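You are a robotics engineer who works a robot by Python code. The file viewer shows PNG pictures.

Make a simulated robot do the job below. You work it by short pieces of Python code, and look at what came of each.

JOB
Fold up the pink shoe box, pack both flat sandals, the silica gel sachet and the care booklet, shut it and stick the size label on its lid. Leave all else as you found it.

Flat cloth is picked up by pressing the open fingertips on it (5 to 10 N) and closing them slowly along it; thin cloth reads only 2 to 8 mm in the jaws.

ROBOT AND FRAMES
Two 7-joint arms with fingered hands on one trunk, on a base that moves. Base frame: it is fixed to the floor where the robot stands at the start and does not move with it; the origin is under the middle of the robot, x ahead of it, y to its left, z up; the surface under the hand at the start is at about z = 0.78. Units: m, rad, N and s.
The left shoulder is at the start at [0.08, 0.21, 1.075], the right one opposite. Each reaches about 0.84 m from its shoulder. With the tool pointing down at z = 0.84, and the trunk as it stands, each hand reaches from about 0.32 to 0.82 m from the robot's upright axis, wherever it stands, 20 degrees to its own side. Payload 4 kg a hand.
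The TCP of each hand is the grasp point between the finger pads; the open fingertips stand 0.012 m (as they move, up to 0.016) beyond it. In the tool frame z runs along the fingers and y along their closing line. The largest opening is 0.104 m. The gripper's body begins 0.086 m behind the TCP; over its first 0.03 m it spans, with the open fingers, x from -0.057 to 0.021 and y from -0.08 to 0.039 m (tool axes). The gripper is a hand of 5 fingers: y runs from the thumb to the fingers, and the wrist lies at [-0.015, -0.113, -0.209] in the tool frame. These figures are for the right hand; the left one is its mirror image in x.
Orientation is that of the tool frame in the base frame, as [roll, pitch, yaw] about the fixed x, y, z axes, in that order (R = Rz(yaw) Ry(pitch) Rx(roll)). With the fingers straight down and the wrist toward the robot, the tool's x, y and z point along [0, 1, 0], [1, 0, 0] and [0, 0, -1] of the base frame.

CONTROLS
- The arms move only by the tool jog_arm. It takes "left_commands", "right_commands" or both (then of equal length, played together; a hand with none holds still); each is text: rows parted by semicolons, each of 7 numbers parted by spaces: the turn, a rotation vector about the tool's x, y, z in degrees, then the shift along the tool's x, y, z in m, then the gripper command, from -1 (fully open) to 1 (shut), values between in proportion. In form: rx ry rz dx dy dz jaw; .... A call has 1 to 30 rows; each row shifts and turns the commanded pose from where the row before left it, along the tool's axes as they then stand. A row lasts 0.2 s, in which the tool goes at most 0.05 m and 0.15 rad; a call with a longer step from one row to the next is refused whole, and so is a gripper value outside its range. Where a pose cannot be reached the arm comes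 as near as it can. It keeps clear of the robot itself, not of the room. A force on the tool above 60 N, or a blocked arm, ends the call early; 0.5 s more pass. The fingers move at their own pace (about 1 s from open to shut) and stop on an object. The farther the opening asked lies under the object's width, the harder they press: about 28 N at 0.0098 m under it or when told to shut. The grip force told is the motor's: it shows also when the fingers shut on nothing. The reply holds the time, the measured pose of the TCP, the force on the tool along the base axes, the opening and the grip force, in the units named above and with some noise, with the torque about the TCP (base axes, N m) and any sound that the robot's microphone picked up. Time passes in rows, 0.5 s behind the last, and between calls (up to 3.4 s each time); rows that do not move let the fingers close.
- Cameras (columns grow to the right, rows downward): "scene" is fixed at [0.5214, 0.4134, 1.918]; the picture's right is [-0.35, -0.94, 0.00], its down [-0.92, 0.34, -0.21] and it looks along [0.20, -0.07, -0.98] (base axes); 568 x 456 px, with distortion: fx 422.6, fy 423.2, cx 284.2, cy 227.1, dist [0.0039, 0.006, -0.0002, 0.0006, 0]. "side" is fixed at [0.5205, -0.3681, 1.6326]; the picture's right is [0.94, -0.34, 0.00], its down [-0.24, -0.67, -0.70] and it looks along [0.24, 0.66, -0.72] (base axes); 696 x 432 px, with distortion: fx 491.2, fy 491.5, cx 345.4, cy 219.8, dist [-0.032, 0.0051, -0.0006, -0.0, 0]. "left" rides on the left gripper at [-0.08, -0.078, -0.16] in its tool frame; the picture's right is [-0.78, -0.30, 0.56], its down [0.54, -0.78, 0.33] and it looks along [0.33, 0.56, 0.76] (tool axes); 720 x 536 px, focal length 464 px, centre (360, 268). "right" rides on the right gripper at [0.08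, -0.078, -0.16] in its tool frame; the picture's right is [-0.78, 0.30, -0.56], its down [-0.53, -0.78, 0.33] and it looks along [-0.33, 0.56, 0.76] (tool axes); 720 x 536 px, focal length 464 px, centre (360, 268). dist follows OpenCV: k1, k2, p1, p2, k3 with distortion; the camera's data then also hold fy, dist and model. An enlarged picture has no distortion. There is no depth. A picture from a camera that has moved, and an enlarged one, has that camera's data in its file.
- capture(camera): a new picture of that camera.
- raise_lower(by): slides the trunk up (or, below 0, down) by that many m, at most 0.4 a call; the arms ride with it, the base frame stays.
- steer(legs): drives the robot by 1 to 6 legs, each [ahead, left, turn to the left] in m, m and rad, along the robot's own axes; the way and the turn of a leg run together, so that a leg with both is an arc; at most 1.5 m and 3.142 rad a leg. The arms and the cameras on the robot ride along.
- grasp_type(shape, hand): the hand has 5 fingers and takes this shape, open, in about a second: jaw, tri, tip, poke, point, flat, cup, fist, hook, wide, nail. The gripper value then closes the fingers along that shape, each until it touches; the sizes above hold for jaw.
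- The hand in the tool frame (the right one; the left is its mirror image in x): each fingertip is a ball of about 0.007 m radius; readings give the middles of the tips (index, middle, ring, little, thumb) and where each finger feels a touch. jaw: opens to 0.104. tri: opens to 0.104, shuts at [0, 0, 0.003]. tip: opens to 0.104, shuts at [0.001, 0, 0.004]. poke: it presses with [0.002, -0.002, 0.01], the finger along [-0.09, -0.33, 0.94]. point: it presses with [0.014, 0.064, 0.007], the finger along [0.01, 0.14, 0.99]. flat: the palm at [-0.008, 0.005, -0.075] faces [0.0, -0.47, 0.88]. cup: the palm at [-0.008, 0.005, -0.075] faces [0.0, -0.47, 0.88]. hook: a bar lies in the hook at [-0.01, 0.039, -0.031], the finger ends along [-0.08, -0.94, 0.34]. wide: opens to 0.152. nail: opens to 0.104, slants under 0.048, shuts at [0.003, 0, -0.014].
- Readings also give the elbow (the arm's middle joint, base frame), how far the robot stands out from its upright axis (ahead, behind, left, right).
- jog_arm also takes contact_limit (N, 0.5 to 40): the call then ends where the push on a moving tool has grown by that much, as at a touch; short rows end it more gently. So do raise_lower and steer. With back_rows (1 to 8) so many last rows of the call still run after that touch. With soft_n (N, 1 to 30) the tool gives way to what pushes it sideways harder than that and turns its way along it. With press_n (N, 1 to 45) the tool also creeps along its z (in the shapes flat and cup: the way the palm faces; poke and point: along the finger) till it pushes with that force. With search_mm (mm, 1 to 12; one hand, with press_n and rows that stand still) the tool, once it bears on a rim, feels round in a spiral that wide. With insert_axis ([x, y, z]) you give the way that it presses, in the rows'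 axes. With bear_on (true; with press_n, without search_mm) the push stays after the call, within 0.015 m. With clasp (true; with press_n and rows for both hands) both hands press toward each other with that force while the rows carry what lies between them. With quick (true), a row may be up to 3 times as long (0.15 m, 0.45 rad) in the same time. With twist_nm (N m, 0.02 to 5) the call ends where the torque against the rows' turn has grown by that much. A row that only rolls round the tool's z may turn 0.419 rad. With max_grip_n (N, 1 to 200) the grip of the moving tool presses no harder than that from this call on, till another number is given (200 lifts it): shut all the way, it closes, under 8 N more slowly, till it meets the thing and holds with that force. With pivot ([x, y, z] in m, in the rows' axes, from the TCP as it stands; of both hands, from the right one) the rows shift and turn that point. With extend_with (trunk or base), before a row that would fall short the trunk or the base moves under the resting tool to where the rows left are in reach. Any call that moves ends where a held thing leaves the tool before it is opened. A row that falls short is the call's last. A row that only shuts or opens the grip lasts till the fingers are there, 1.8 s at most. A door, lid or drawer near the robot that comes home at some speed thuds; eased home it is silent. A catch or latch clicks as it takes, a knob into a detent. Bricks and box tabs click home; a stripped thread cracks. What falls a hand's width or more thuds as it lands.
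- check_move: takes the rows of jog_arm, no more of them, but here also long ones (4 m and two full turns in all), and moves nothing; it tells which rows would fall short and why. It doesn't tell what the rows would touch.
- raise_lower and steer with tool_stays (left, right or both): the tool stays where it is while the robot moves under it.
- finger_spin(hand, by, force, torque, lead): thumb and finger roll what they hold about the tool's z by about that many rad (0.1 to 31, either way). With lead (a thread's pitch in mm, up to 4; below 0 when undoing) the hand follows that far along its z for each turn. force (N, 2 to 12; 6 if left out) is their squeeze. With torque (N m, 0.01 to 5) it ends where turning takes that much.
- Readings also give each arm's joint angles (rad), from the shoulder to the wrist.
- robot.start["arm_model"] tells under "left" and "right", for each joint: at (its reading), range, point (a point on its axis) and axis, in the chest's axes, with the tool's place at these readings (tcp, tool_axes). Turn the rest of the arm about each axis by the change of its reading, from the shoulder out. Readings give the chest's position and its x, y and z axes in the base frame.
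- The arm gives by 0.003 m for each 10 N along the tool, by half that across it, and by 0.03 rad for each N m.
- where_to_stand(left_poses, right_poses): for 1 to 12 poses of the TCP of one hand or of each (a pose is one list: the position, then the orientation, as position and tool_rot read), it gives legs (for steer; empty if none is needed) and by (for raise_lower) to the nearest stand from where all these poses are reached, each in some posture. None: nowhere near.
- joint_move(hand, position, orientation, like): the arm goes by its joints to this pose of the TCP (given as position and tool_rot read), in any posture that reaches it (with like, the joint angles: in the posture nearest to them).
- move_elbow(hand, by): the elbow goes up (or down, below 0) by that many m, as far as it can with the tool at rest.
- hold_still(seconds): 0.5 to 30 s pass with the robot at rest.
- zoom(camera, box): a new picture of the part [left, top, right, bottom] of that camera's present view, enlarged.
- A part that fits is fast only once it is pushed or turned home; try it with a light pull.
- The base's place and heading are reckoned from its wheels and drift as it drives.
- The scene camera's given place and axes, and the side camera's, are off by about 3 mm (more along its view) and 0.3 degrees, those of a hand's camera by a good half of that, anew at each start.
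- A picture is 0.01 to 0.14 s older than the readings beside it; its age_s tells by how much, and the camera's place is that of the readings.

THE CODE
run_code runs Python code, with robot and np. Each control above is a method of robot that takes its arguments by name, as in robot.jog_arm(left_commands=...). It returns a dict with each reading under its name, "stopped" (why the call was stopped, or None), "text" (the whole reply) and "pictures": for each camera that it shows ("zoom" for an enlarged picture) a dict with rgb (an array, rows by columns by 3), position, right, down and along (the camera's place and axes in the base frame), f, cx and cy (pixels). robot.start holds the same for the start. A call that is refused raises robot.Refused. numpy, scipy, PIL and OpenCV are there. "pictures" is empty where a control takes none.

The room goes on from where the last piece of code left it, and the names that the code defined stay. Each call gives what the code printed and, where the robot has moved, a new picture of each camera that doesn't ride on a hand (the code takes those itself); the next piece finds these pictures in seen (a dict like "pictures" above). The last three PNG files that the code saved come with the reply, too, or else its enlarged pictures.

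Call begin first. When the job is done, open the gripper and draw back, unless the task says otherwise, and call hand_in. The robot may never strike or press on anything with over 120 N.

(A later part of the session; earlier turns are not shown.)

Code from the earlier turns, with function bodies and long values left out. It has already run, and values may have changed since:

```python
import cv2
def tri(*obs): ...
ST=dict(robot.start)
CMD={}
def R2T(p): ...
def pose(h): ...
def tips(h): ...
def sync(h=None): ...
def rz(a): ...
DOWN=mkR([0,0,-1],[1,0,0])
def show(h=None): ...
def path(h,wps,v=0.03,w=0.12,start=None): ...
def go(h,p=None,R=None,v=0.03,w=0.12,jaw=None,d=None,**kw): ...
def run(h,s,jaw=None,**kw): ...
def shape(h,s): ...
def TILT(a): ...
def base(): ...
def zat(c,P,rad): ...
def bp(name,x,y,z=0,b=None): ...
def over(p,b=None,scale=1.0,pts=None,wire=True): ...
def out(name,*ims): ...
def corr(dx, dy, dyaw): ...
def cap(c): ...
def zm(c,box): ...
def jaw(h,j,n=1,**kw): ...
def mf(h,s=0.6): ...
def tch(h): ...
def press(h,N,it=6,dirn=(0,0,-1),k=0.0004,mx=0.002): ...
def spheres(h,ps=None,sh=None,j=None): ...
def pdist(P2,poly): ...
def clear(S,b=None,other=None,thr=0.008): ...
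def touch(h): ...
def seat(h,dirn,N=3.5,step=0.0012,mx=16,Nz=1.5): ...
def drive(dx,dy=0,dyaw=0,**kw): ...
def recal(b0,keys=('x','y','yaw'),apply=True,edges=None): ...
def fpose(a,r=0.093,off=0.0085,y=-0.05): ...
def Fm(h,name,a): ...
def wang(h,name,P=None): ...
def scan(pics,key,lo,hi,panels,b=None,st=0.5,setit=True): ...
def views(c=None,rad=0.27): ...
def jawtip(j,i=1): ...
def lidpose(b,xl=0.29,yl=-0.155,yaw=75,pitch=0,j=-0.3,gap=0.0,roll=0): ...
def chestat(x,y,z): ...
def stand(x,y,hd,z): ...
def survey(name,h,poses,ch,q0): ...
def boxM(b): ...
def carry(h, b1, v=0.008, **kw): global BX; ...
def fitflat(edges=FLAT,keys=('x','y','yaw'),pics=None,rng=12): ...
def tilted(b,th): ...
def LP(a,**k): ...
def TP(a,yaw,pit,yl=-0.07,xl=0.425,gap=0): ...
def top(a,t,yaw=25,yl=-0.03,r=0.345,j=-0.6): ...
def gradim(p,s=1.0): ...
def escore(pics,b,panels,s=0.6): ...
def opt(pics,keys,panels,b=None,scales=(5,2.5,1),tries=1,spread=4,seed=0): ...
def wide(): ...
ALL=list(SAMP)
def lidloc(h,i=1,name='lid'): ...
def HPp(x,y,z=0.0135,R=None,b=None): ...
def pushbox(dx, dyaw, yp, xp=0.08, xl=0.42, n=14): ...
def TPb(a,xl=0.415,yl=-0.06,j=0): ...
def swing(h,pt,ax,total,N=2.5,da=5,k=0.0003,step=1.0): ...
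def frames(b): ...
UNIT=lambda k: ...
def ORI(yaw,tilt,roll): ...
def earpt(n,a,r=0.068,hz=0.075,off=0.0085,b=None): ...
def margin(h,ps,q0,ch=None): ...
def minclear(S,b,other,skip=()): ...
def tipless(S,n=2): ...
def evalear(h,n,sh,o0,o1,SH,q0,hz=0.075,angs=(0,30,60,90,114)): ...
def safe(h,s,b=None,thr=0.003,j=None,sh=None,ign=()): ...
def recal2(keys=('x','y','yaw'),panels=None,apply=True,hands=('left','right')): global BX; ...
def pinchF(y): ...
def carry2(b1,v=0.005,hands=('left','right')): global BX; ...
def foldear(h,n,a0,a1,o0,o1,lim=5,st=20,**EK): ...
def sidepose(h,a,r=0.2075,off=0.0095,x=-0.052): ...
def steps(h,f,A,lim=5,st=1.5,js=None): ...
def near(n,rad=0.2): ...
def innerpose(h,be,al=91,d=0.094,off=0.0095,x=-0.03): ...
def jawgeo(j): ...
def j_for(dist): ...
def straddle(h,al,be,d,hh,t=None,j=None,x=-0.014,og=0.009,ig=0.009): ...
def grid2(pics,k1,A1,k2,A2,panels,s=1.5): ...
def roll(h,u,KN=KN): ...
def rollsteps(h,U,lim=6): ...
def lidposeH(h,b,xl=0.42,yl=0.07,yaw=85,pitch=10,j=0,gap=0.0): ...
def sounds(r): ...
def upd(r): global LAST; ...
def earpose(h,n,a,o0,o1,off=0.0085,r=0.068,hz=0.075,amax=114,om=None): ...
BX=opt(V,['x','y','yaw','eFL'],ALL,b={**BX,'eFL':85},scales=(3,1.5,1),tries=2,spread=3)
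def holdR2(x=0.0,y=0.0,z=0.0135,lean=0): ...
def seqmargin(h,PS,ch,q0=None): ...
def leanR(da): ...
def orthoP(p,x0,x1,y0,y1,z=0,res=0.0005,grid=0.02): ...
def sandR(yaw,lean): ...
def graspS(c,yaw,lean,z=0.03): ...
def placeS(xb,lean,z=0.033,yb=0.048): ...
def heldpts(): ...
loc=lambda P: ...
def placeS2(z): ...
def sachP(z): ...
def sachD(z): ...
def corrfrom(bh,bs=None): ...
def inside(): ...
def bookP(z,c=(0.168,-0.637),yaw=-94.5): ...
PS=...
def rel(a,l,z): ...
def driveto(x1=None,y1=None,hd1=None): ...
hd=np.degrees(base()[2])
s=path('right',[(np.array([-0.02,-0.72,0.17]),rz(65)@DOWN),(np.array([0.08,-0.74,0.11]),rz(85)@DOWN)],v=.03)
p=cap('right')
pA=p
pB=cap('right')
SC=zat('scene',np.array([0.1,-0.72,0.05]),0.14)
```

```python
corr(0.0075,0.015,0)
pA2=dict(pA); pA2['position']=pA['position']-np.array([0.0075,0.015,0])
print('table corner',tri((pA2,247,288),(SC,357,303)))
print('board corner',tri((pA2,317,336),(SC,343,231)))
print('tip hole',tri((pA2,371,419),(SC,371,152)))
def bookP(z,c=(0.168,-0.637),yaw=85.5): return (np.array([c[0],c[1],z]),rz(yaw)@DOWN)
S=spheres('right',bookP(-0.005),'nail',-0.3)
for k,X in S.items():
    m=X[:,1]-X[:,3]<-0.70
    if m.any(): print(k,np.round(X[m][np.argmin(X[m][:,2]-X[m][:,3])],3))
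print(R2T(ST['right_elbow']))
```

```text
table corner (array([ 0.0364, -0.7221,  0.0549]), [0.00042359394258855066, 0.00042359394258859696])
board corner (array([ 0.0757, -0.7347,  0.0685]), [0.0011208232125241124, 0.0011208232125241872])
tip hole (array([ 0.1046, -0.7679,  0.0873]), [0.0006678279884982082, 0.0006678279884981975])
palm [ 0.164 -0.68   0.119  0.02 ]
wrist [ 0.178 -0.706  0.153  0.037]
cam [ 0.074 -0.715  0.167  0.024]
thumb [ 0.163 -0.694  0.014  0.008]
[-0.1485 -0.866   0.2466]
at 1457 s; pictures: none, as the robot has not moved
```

```python
jaw('right',-0.17,3)
run('right',path('right',[bookP(0.12)],v=.02))
r=run('right',path('right',[bookP(0.018)],v=.005),contact_limit=5); print(r['stopped'])
p=cap('right'); T_=tips('right'); print(T_[[0,4]],ST['right_finger_gap'])
im=orthoP(p,0.11,0.23,-0.70,-0.57,z=0.004,res=0.0002,grid=0.01)
for t in T_[[0,4]]: cv2.circle(im,(int((-0.57-t[1])/0.0002),int((0.23-t[0])/0.0002)),35,(255,0,0),1)
out('a',im,over(p,wire=False,pts=T_))
```

```text
right p [ 0.1675 -0.6361  0.1195] err [-0.5  0.9 -0.5] 0.2deg F [-0.1 -0.3 -0.6] gap 0.0608 gf 0.0 q [ 1.11  1.25 -0.89  0.72  1.46 -1.54 -1.25]
right p [ 0.1689 -0.6363  0.0168] err [ 0.9  0.7 -1.2] 0.2deg F [ 0.6  0.7 -0.4] gap 0.0608 gf 0.1 q [ 1.06  1.13 -0.91  0.55  1.44 -1.39 -1.45]
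None
[[ 0.1716 -0.5986  0.0205]
 [ 0.166  -0.6745  0.0225]] 0.0608
at 1464 s; pictures: scene, side, a.png
```

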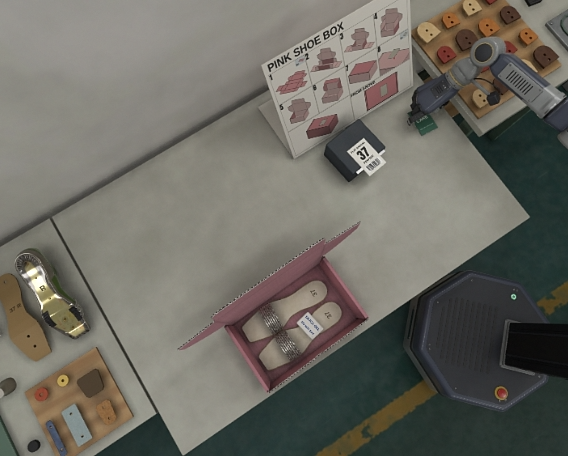

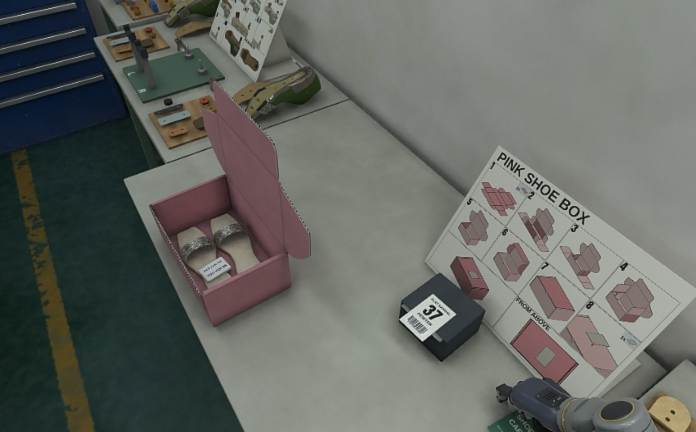

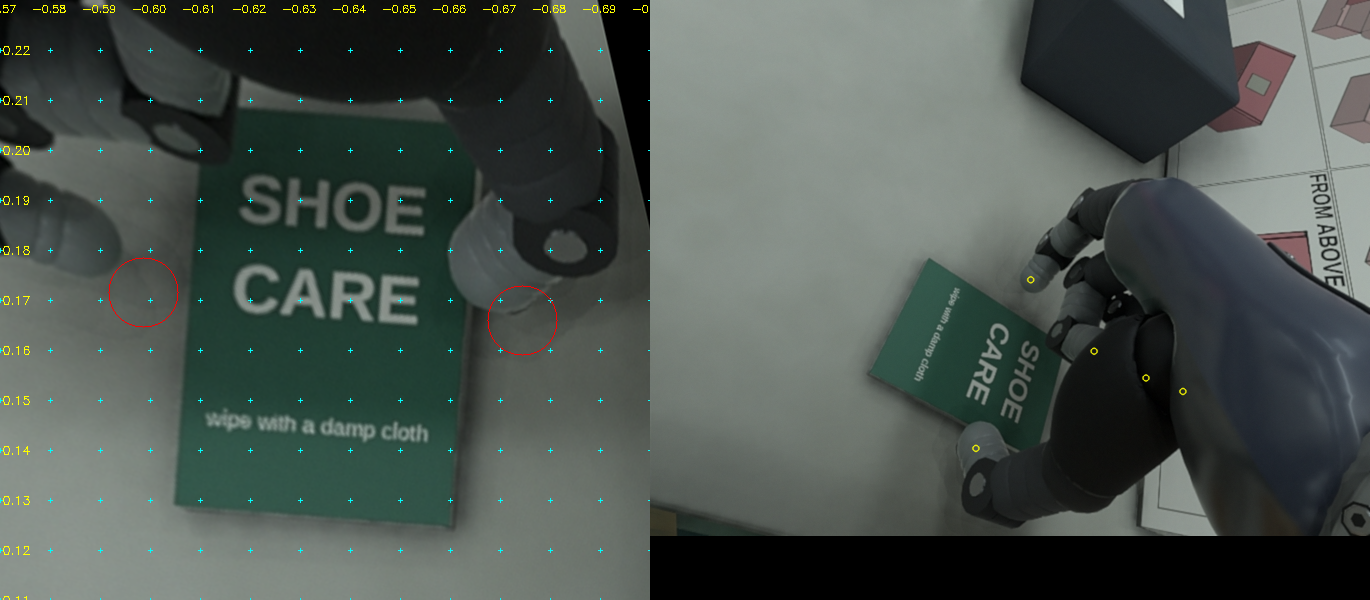

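```python
R=rz(85.5)@TILT(1.3)
r=run('right',path('right',[(np.array([0.167,-0.637,0.0065]),R)],v=.003),contact_limit=5)
r=jaw('right',-0.17,8,press_n=4); show('right'); print(tch('right'),tips('right')[[0,4]]); sync('right')
p0=cap('right')
r=jaw('right',1,8,press_n=4,max_grip_n=5); show('right'); print(tch('right'),tips('right')[[0,4]])
p1=cap('right'); sync('right')
out('a',p0['rgb'],p1['rgb']); out('b',zat('right',np.array([0.168,-0.637,0.005]),0.05)['rgb'])
```

```text
right p [ 0.1684 -0.6368  0.0051] err [ 1.4  0.2 -1.4] 0.3deg F [-0.2  0.5  0. ] gap 0.0608 gf 0.1 q [ 1.06  1.11 -0.89  0.52  1.44 -1.37 -1.49]
right p [ 0.1684 -0.6368  0.0049] err [0. 0. 0.] 0.0deg F [0.5 0.2 4.6] gap 0.0609 gf 0.1 q [ 1.05  1.11 -0.89  0.52  1.44 -1.37 -1.49]
right_touch: [-, -, -, -, [-0.005, -0.0376, 0.0036]] [[ 0.1711 -0.5993  0.0093]
 [ 0.1657 -0.6752  0.0099]]
right p [ 0.1658 -0.6361 -0.0026] err [0. 0. 0.] 0.0deg F [-0.8 -0.1  2.3] gap 0.0001 gf 5.0 q [ 1.04  1.1  -0.89  0.5   1.44 -1.36 -1.51]
None [[ 0.1627 -0.6332  0.0115]
 [ 0.162  -0.6437  0.0114]]
at 1471 s; pictures: scene, side, a.png, b.png
```

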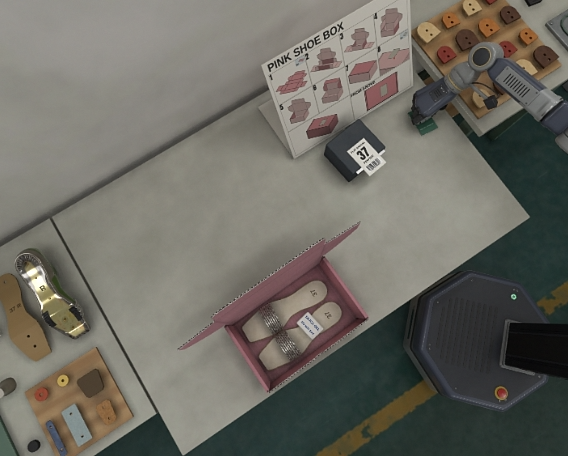

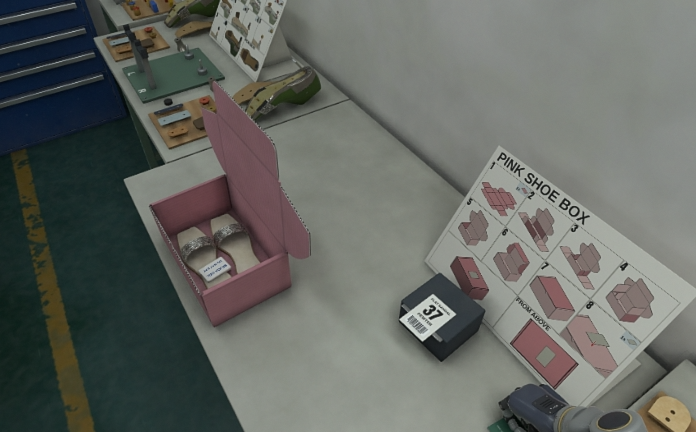

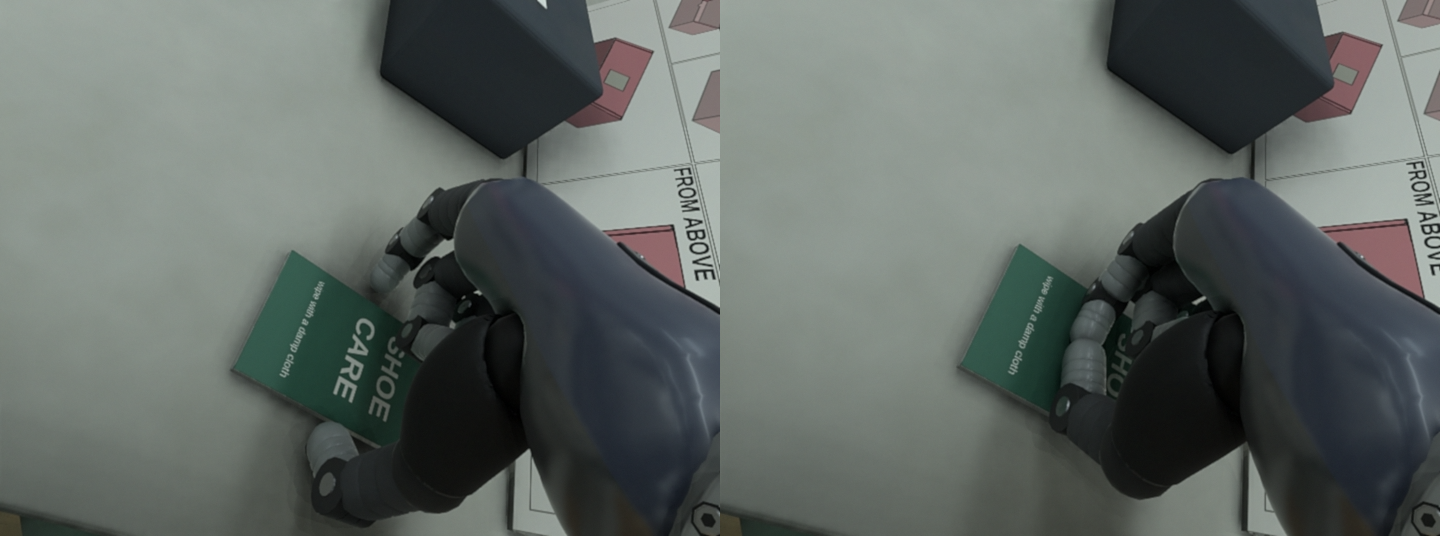

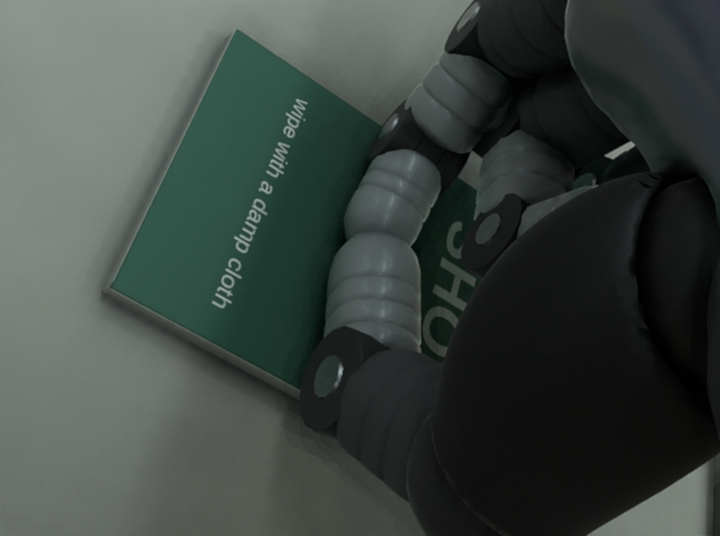

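```python
go('right',d=[0,0,0.022],v=.008,quiet=True)
jaw('right',-0.17,4,max_grip_n=8)
p=cap('right'); out('a',orthoP(p,0.11,0.23,-0.70,-0.57,z=0.004,res=0.0002,grid=0.01))
R=rz(85.5)@TILT(0.6)
r=run('right',path('right',[(np.array([0.167,-0.637,0.012]),R),(np.array([0.167,-0.637,0.0055]),R)],v=.003),contact_limit=5)
ims=[]
for j in (-0.10,-0.03,0.04,0.11):
    press('right',8,k=0.00035,mx=0.0015)
    jaw('right',j,2); print(j,ST['right_finger_gap'],ST['right_grasp_force'],mf('right'),tch('right'),np.round(tips('right')[[0,4]],4).tolist())
    ims.append(zat('right',np.array([0.168,-0.637,0.005]),0.05)['rgb'])
    if ST['right_grasp_force']>4: break
out('b',*ims[-2:])
```

```text
right p [ 0.1681 -0.6387  0.0041] err [ 1.1 -1.7 -1.4] 0.4deg F [-0.1 -1.4  4.8] gap 0.0612 gf 0.1 q [ 1.05  1.11 -0.88  0.52  1.43 -1.37 -1.49]
right press 7.8 [ 0.1716 -0.6007  0.0087] right_touch: [-, -, -, -, [-0.0034, -0.0376, 0.0046]]
-0.1 0.0589 4.9 [ 0.59 -0.9   3.61] right_touch: [[0.0008, 0.0269, -0.003], -, -, -, [-0.0014, -0.0286, -0.0014]] [[0.1716, -0.6067, 0.0091], [0.1681, -0.672, 0.0099]]
STOPPED stopped in row 1 (right hand): the held thing left the tool; the commanded pose is now the measured one
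right press 7.2 [ 0.1728 -0.6013  0.0098] right_touch: [-, -, -, -, [-0.0028, -0.0346, 0.0008]]
-0.03 0.0553 4.8 [-0.28 -0.92  3.54] right_touch: [[-0.0001, 0.0278, -0.0048], -, -, -, [-0.0001, -0.0281, -0.0056]] [[0.1701, -0.6069, 0.0085], [0.1661, -0.672, 0.009]]
right press 6.8 [ 0.1709 -0.6051  0.0073] right_touch: [[0.0028, 0.0305, -0.0024], -, -, -, [-0.0021, -0.0295, -0.003]]
0.04 0.0531 4.5 [-0.28 -0.38  5.94] right_touch: [[0.0018, 0.0265, -0.0048], -, -, -, [-0.0028, -0.0282, -0.0045]] [[0.1716, -0.606, 0.0084], [0.1661, -0.6699, 0.0089]]
at 1490 s; pictures: scene, side, a.png, b.png
```

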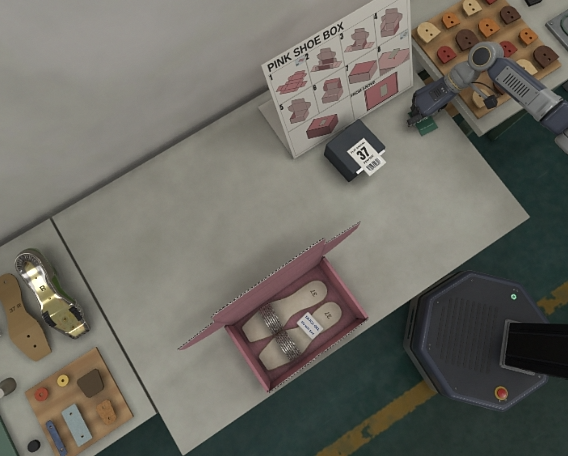

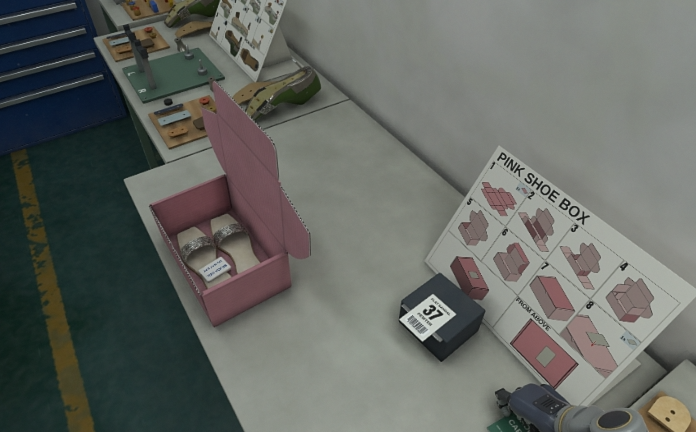

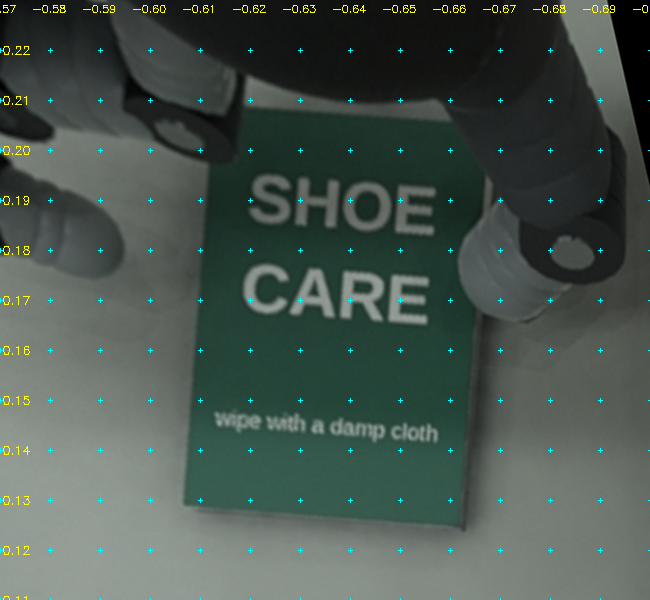

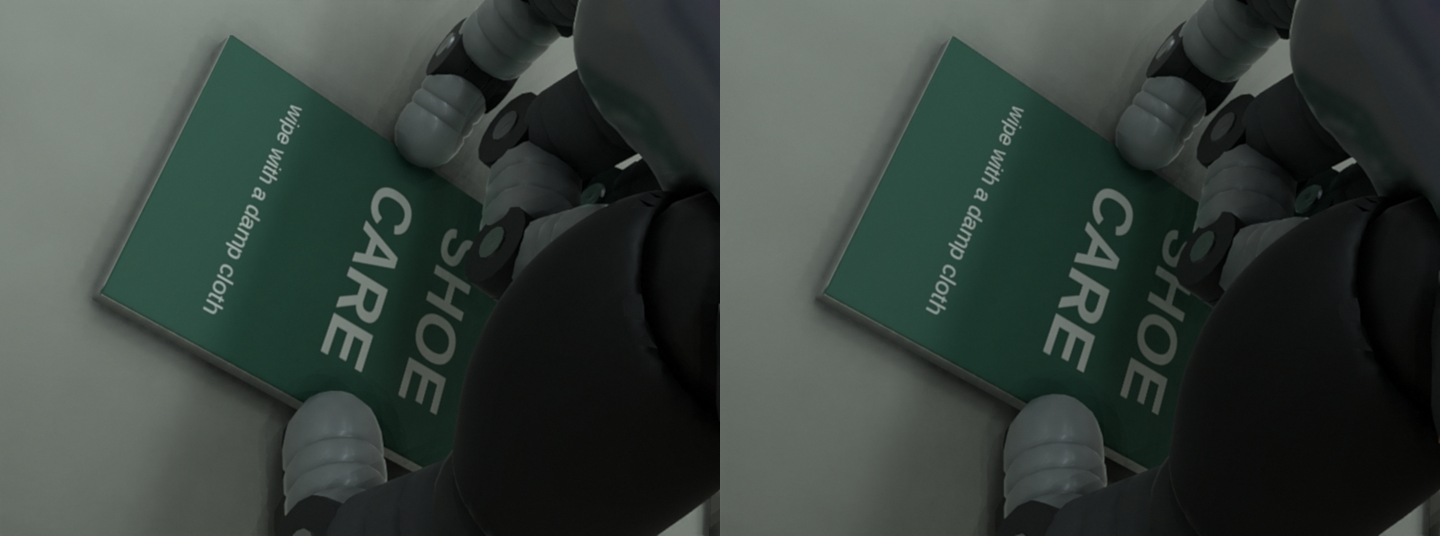

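```python
press('right',7,k=0.00035,mx=0.0015)
jaw('right',0.12,2); print(ST['right_finger_gap'],ST['right_grasp_force'],mf('right'),tch('right'),np.round(tips('right')[[0,4]],4).tolist())
i0=zat('right',np.array([0.168,-0.637,0.005]),0.05)['rgb']
r=go('right',d=[0,0,0.012],v=.003); print(r['stopped'],ST['right_finger_gap'],ST['right_grasp_force'],mf('right'),tch('right'),np.round(tips('right')[[0,4]],4).tolist())
out('b',i0,zat('right',np.array([0.168,-0.637,0.013]),0.05)['rgb'])
```

```text
right press 7.0 [ 0.1716 -0.6056  0.0081] right_touch: [[0.0013, 0.0269, -0.0064], -, -, -, [-0.0017, -0.0282, -0.0051]]
0.0532 4.8 [-0.58 -1.93  7.25] right_touch: [[0.001, 0.0264, -0.0063], -, -, -, [-0.0025, -0.0278, -0.0051]] [[0.1716, -0.6055, 0.0081], [0.1661, -0.6694, 0.0088]]
right p [ 0.1687 -0.6369  0.0064] err [ 0.1  0.1 -0.2] 0.3deg F [-0.3 -0.   0.6] gap 0.0534 gf 8.1 q [ 1.05  1.11 -0.87  0.53  1.42 -1.38 -1.48]
None 0.0534 8.1 [ 0.26 -0.14 -0.43] right_touch: [[-0.0027, 0.0281, -0.0033], -, -, -, [-0.0039, -0.0269, -0.0033]] [[0.1699, -0.607, 0.0169], [0.1664, -0.6683, 0.0172]]
at 1495 s; pictures: scene, side, b.png
```

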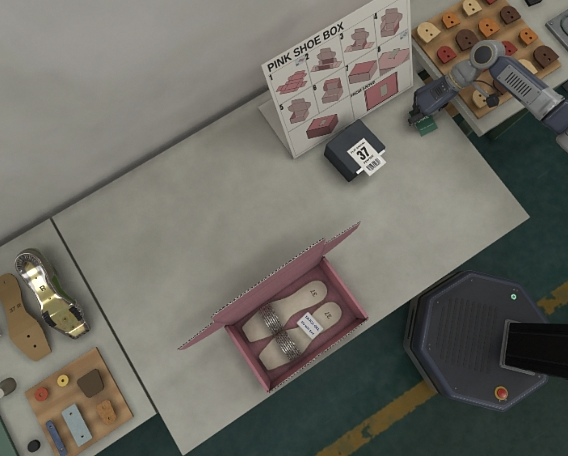

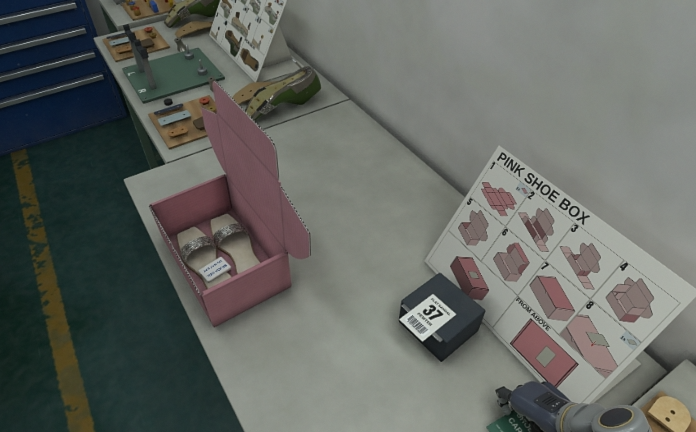

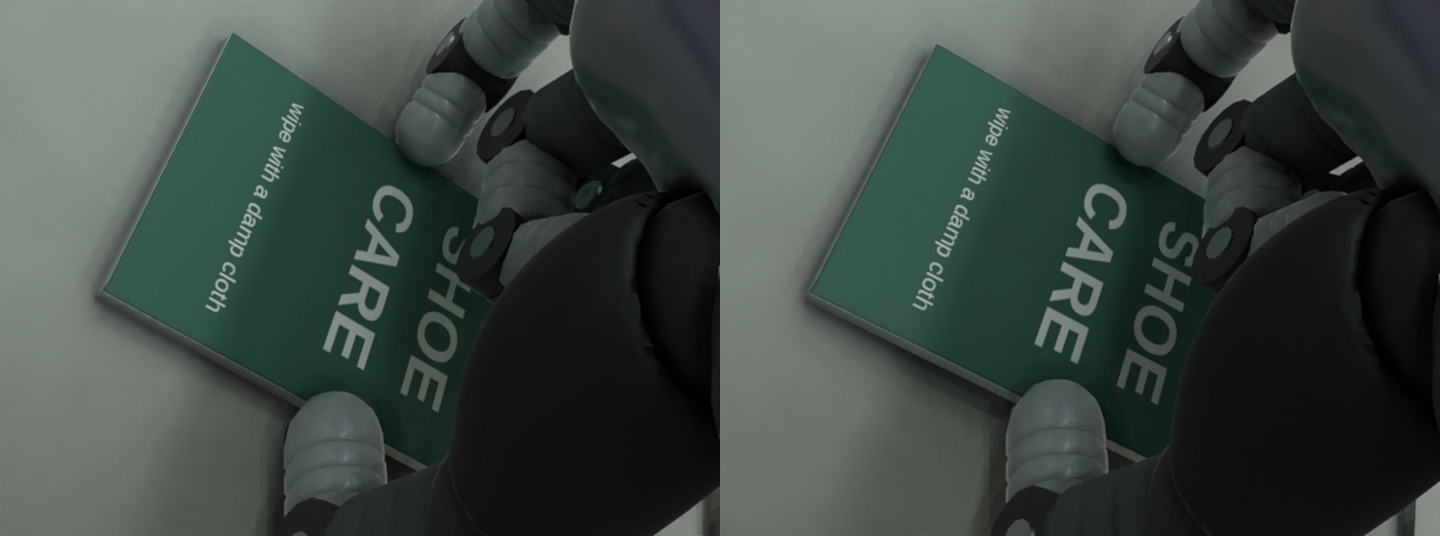

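```python
r=go('right',d=[0,0,0.014],v=.003); print(r['stopped'],tch('right'))
i0=cap('right')['rgb']
r=upd(robot.hold_still(seconds=3)); print(ST['right_finger_gap'],ST['right_grasp_force'],tch('right'))
out('b',i0,cap('right')['rgb']); out('c',zat('scene',np.array([0.168,-0.637,0.025]),0.07)['rgb'])
```

```text
right p [ 0.1695 -0.6374  0.0201] err [ 0.9 -0.4 -0.5] 0.1deg F [ 0.2 -0.7  0.3] gap 0.0534 gf 7.4 q [ 1.06  1.12 -0.87  0.56  1.41 -1.4  -1.45]
None right_touch: [[-0.0044, 0.0281, -0.0029], -, -, -, [-0.0039, -0.0261, -0.0036]]
0.0534 7.8 right_touch: [[-0.0043, 0.0286, -0.0029], -, -, -, [-0.0042, -0.0264, -0.0029]]
at 1499 s; pictures: scene, side, b.png, c.png
```

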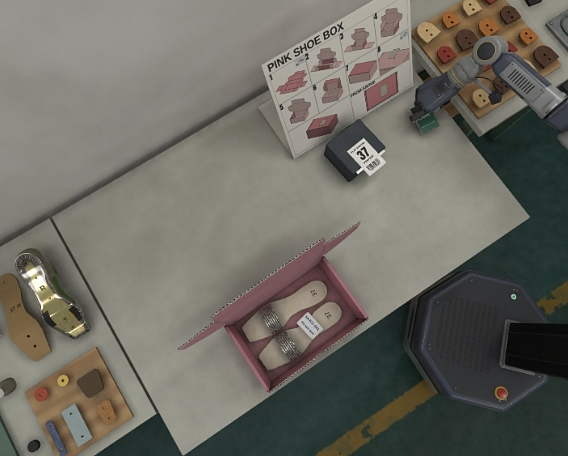

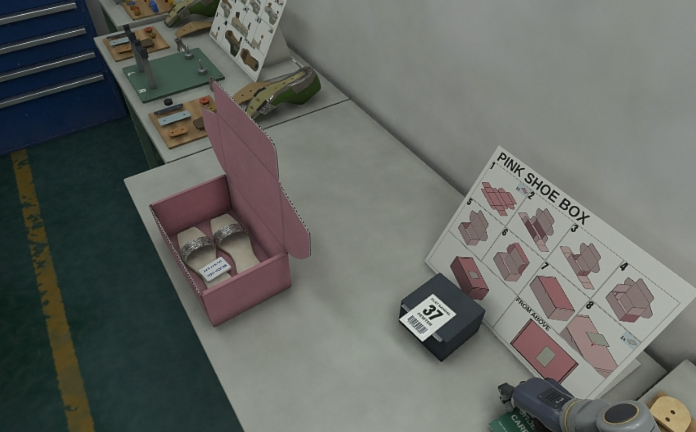

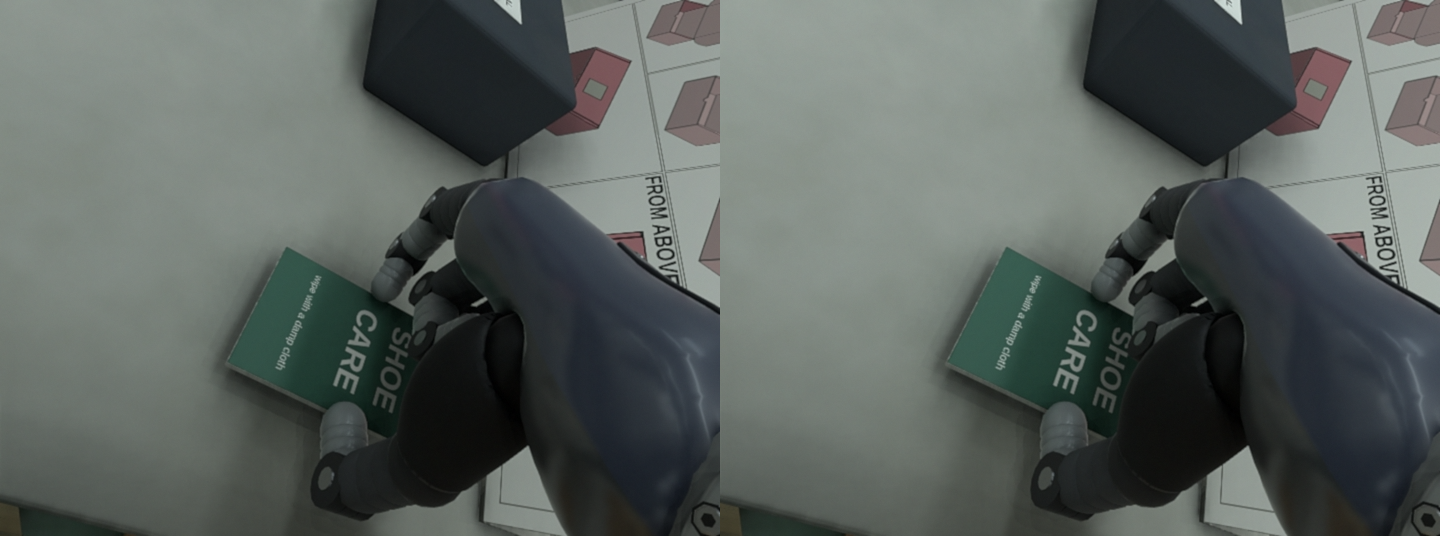

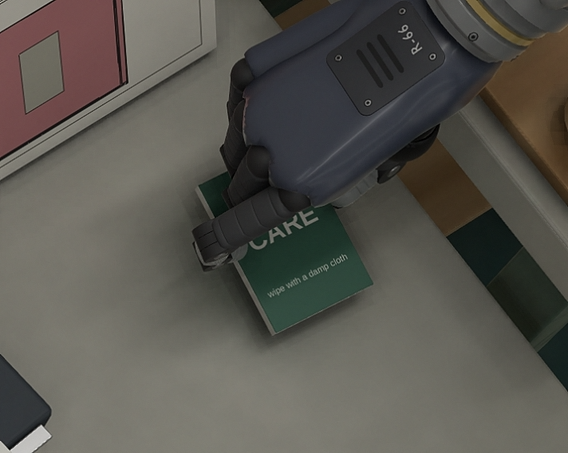

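```python
R=CMD['right'][1]
W=[(np.array([0.06,-0.61,0.03]),R),(np.array([-0.07,-0.46,0.03]),R),(np.array([-0.12,-0.30,0.04]),rz(90)@DOWN),(np.array([-0.13,-0.27,0.135]),rz(92)@DOWN)]
s=path('right',W,v=.012,w=.04); assert safe('right',s); r=run('right',s); print(r['stopped'],tch('right'))
V=wide(); b=opt(V,['x','y','yaw'],ALL,scales=(2,1,0.6)); BX.update(x=b['x'],y=b['y'],yaw=b['yaw'])
H=[cap('right')]; bh=opt(H,['x','y','yaw'],ALL,scales=(10,6,3,1.5,0.8),tries=4,spread=8)
out('a',over(H[0],BX),over(H[0],bh))
```

```text
right p [-0.1295 -0.2708  0.1347] err [ 0.5 -0.8 -0.3] 0.3deg F [-0.2  0.2 -0.8] gap 0.0534 gf 7.9 q [ 0.46  1.03 -0.99  1.46  1.   -1.35 -0.14]
None right_touch: [[-0.0035, 0.0281, -0.0035], -, -, -, [-0.0039, -0.0265, -0.003]]
opt {'x': -0.1069, 'y': -0.0158, 'yaw': 1.9} [np.float64(6.46)]
opt {'x': -0.1158, 'y': -0.0113, 'yaw': 2.0} [np.float64(1.68), np.float64(1.68), np.float64(1.68), np.float64(1.34)]
at 1511 s; pictures: scene, side, a.png
```

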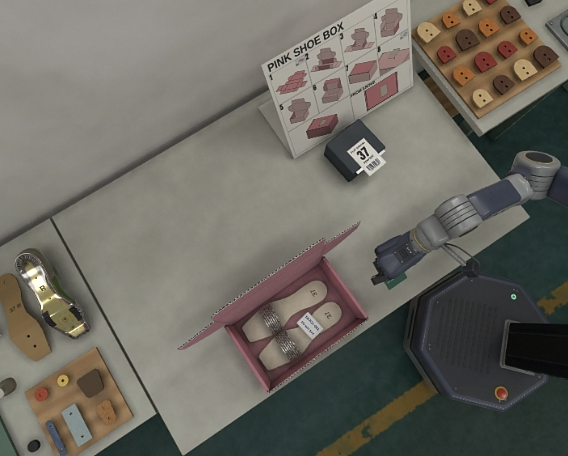

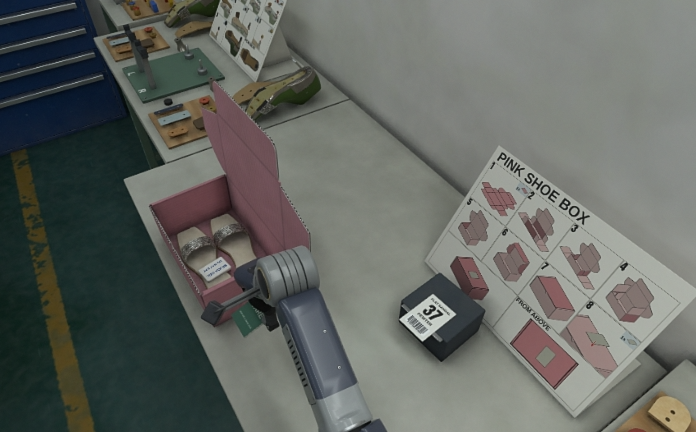

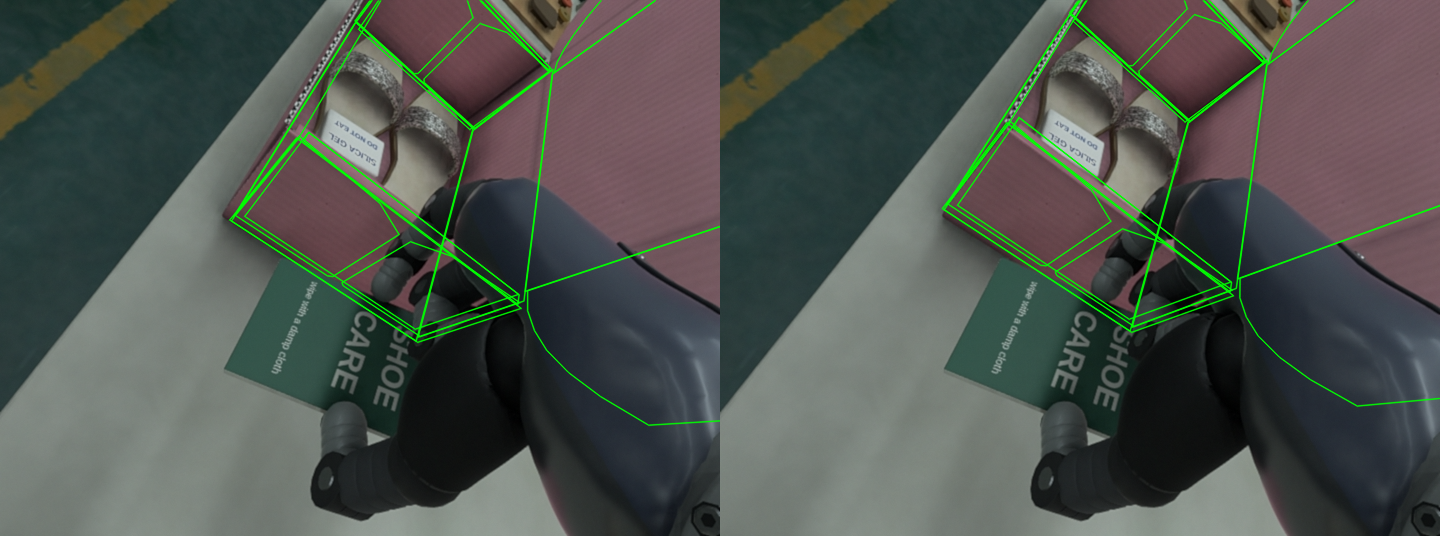

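```python
corrfrom(bh)
def bookD(z,x=0.016,y=-0.066,t=0): return (bp('floor',x,y,z),rz(BX['yaw']+90)@TILT(t))
for y,t in ((-0.066,0),(-0.06,0),(-0.066,-4)):
    print(y,t,clear(spheres('right',bookD(0.012,y=y,t=t),'nail',-0.15),BX,thr=0.015))
s=path('right',[bookD(0.135,x=0.0),bookD(0.07)],v=.012,w=.04); assert safe('right',s); r=run('right',s); print(r['stopped'],tch('right'))
p,R=pose('right'); BK=np.array([p+R@np.array([x,y,-0.004]) for x,y in((0.042,0.028),(0.042,-0.027),(-0.038,0.028),(-0.038,-0.027))])
BKd=BK-np.array([0,0,0.06])
out('a',over(cap('right'),BX,pts=np.vstack([BK,BKd])))
```

```text
corr [-0.009   0.0048  0.    ] 0.1402397705011338
-0.066 0 {'wrist/fR': 14, 'thumb/eBR': 6, 'thumb/sR': 10, 'thumb/iR': 1}
-0.06 0 {'wrist/fR': 14, 'thumb/eBR': 12, 'thumb/iR': 7}
-0.066 -4 {'wrist/fR': 15, 'thumb/eBR': 8, 'thumb/sR': 12, 'thumb/iR': 3}
right hand would fall short: row 23 (row 23: joint 4 at its end (1 is at the shoulder); short by 0.012 m and 0.0 rad; the last pose is in reach with the trunk moved by -0.05 m; with extend_with the robot looks for a place from which the rows are in reach)
Traceback (most recent call last):
  File "code162", line 6, in <module>
    s=path('right',[bookD(0.135,x=0.0),bookD(0.07)],v=.012,w=.04); assert safe('right',s); r=run('right',s); print(r['stopped'],tch('right'))
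                                                                                             ~~~^^^^^^^^^^^
  File "code7", line 64, in run
    def run(h,s,jaw=None,**kw): return play(L=s,jl=jaw,**kw) if h=='left' else play(Rr=s,jr=jaw,**kw)
                                                                               ~~~~^^^^^^^^^^^^^^^^^^
  File "code17", line 13, in play
    if not force_ and not check(L,Rr): raise Short()
                                       ^^^^^^^^^^^^^
Short
at 1511 s; pictures: scene, side
```

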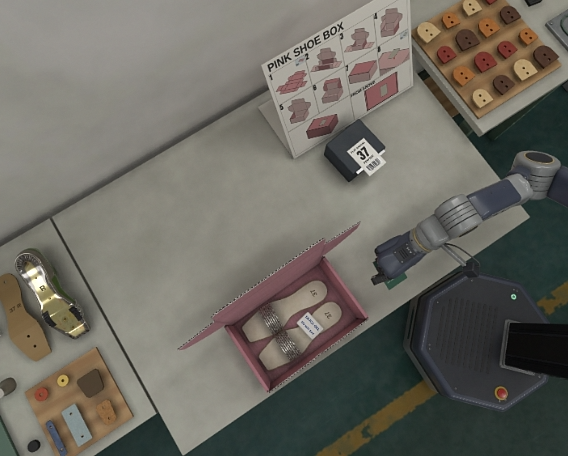

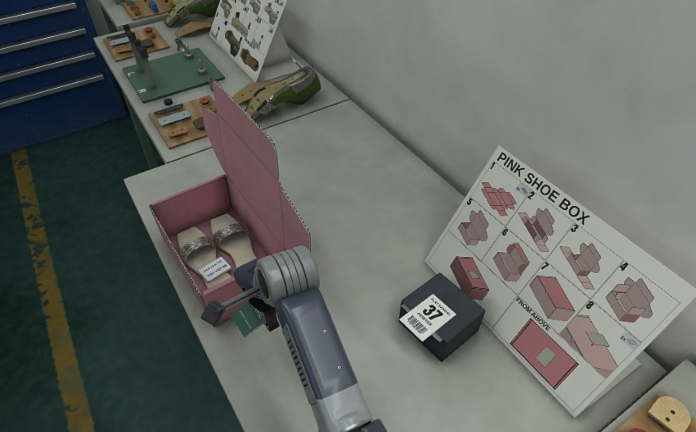

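```python
drive(-0.01,0.14,0,tool_stays='right'); print(tch('right'))
H=[cap('right')]; bh=opt(H,['x','y','yaw'],ALL,scales=(6,3,1.5,0.8),tries=2,spread=5); corrfrom(bh)
def bookD(z,x=0.016,y=-0.060,t=0): return (bp('floor',x,y,z),rz(BX['yaw']+90)@TILT(t))
s=path('right',[bookD(0.135,x=0.0),bookD(0.06)],v=.012,w=.04); assert safe('right',s); r=run('right',s); print(r['stopped'],tch('right'))
p,R=pose('right'); BK=np.array([p+R@np.array([x,y,-0.004]) for x,y in((0.042,0.028),(0.042,-0.027),(-0.038,0.028),(-0.038,-0.027))])
BKd=BK-np.array([0,0,0.05])
out('a',over(cap('right'),BX,pts=np.vstack([BK,BKd])))
```

```text
base [-0.5799 -0.4859  0.7641] None
right_touch: [[-0.0042, 0.0277, -0.0024], -, -, -, [-0.0035, -0.027, -0.0026]]
opt {'x': -0.1057, 'y': -0.0187, 'yaw': 1.6} [np.float64(1.71), np.float64(1.71)]
corr [ 0.0012 -0.0035  0.    ] -0.31034883993963613
right p [-0.0882 -0.075   0.0596] err [ 0.7  0.2 -0.9] 0.2deg F [-0.1 -0.3  0.8] gap 0.0531 gf 7.9 q [ 0.29  1.03 -0.98  1.04  1.02 -1.1  -0.35]
None right_touch: [[-0.004, 0.0287, -0.0033], -, -, -, [-0.0045, -0.0274, -0.0038]]
at 1520 s; pictures: scene, side, a.png
```

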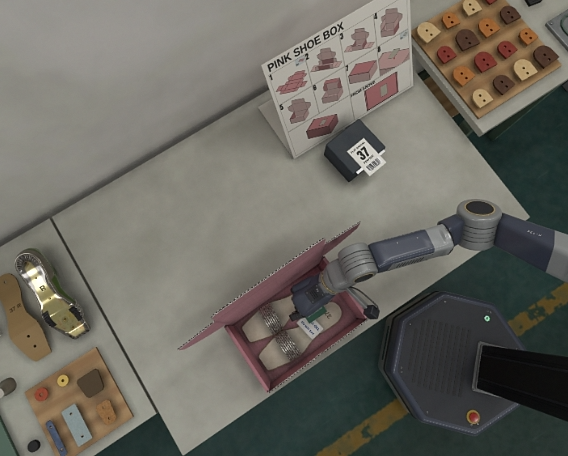

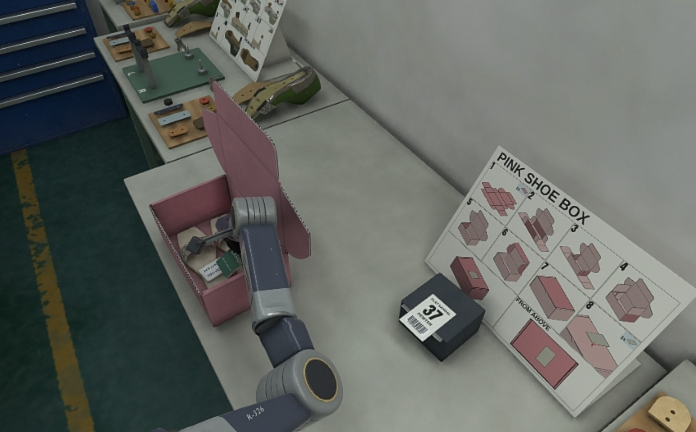

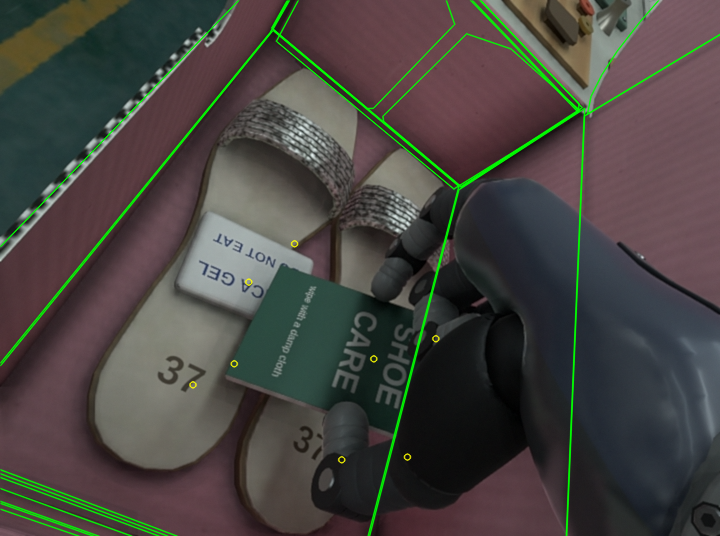

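```python
r=run('right',path('right',[bookD(0.0175,x=0.019)],v=.004),contact_limit=5); print(r['stopped'],mf('right'),tch('right'))
p0=cap('right')['rgb']
jaw('right',-0.15,4); print(mf('right'),tch('right'))
r=go('right',d=[0,0,0.03],v=.006,contact_limit=5)
s=path('right',[bookD(0.15,x=0.0),(np.array([-0.16,-0.33,0.2]),rz(70)@DOWN)],v=.025); assert safe('right',s); run('right',s)
V=wide(); b=opt(V,['x','y','yaw'],ALL,scales=(2,1,0.6)); BX.update(x=b['x'],y=b['y'],yaw=b['yaw'])
out('a',p0,inside()); out('b',views(rad=0.17)[1]['rgb'],zm('side',[425,140,640,425])['rgb'])
```

```text
right p [-0.0855 -0.0747  0.018 ] err [0.4 0.4 0. ] 0.2deg F [-0.4  1.   0.1] gap 0.0365 gf 0.0 q [ 0.27  0.97 -0.98  0.96  1.01 -1.02 -0.42]
None [0.02 0.11 0.59] right_touch: [[0.0049, 0.0273, -0.0065], -, -, -, -]
[-0.    0.52  0.73] right_touch: [-, -, -, -, [-0.003, -0.037, 0.0039]]
right p [-0.087  -0.0758  0.0476] err [-1.1 -0.6 -0.4] 0.2deg F [-0.9  0.1  0.4] gap 0.0599 gf 0.0 q [ 0.28  1.01 -0.97  1.01  1.   -1.09 -0.38]
right p [-0.1599 -0.3297  0.1998] err [ 0.1  0.3 -0.2] 0.1deg F [ 0.2  0.3 -0.1] gap 0.0599 gf 0.2 q [ 0.97  0.92 -0.95  2.22  1.   -1.78  0.3 ]
opt {'x': -0.1067, 'y': -0.0162, 'yaw': 1.9} [np.float64(6.16)]
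at 1531 s; pictures: scene, side, a.png, b.png
```

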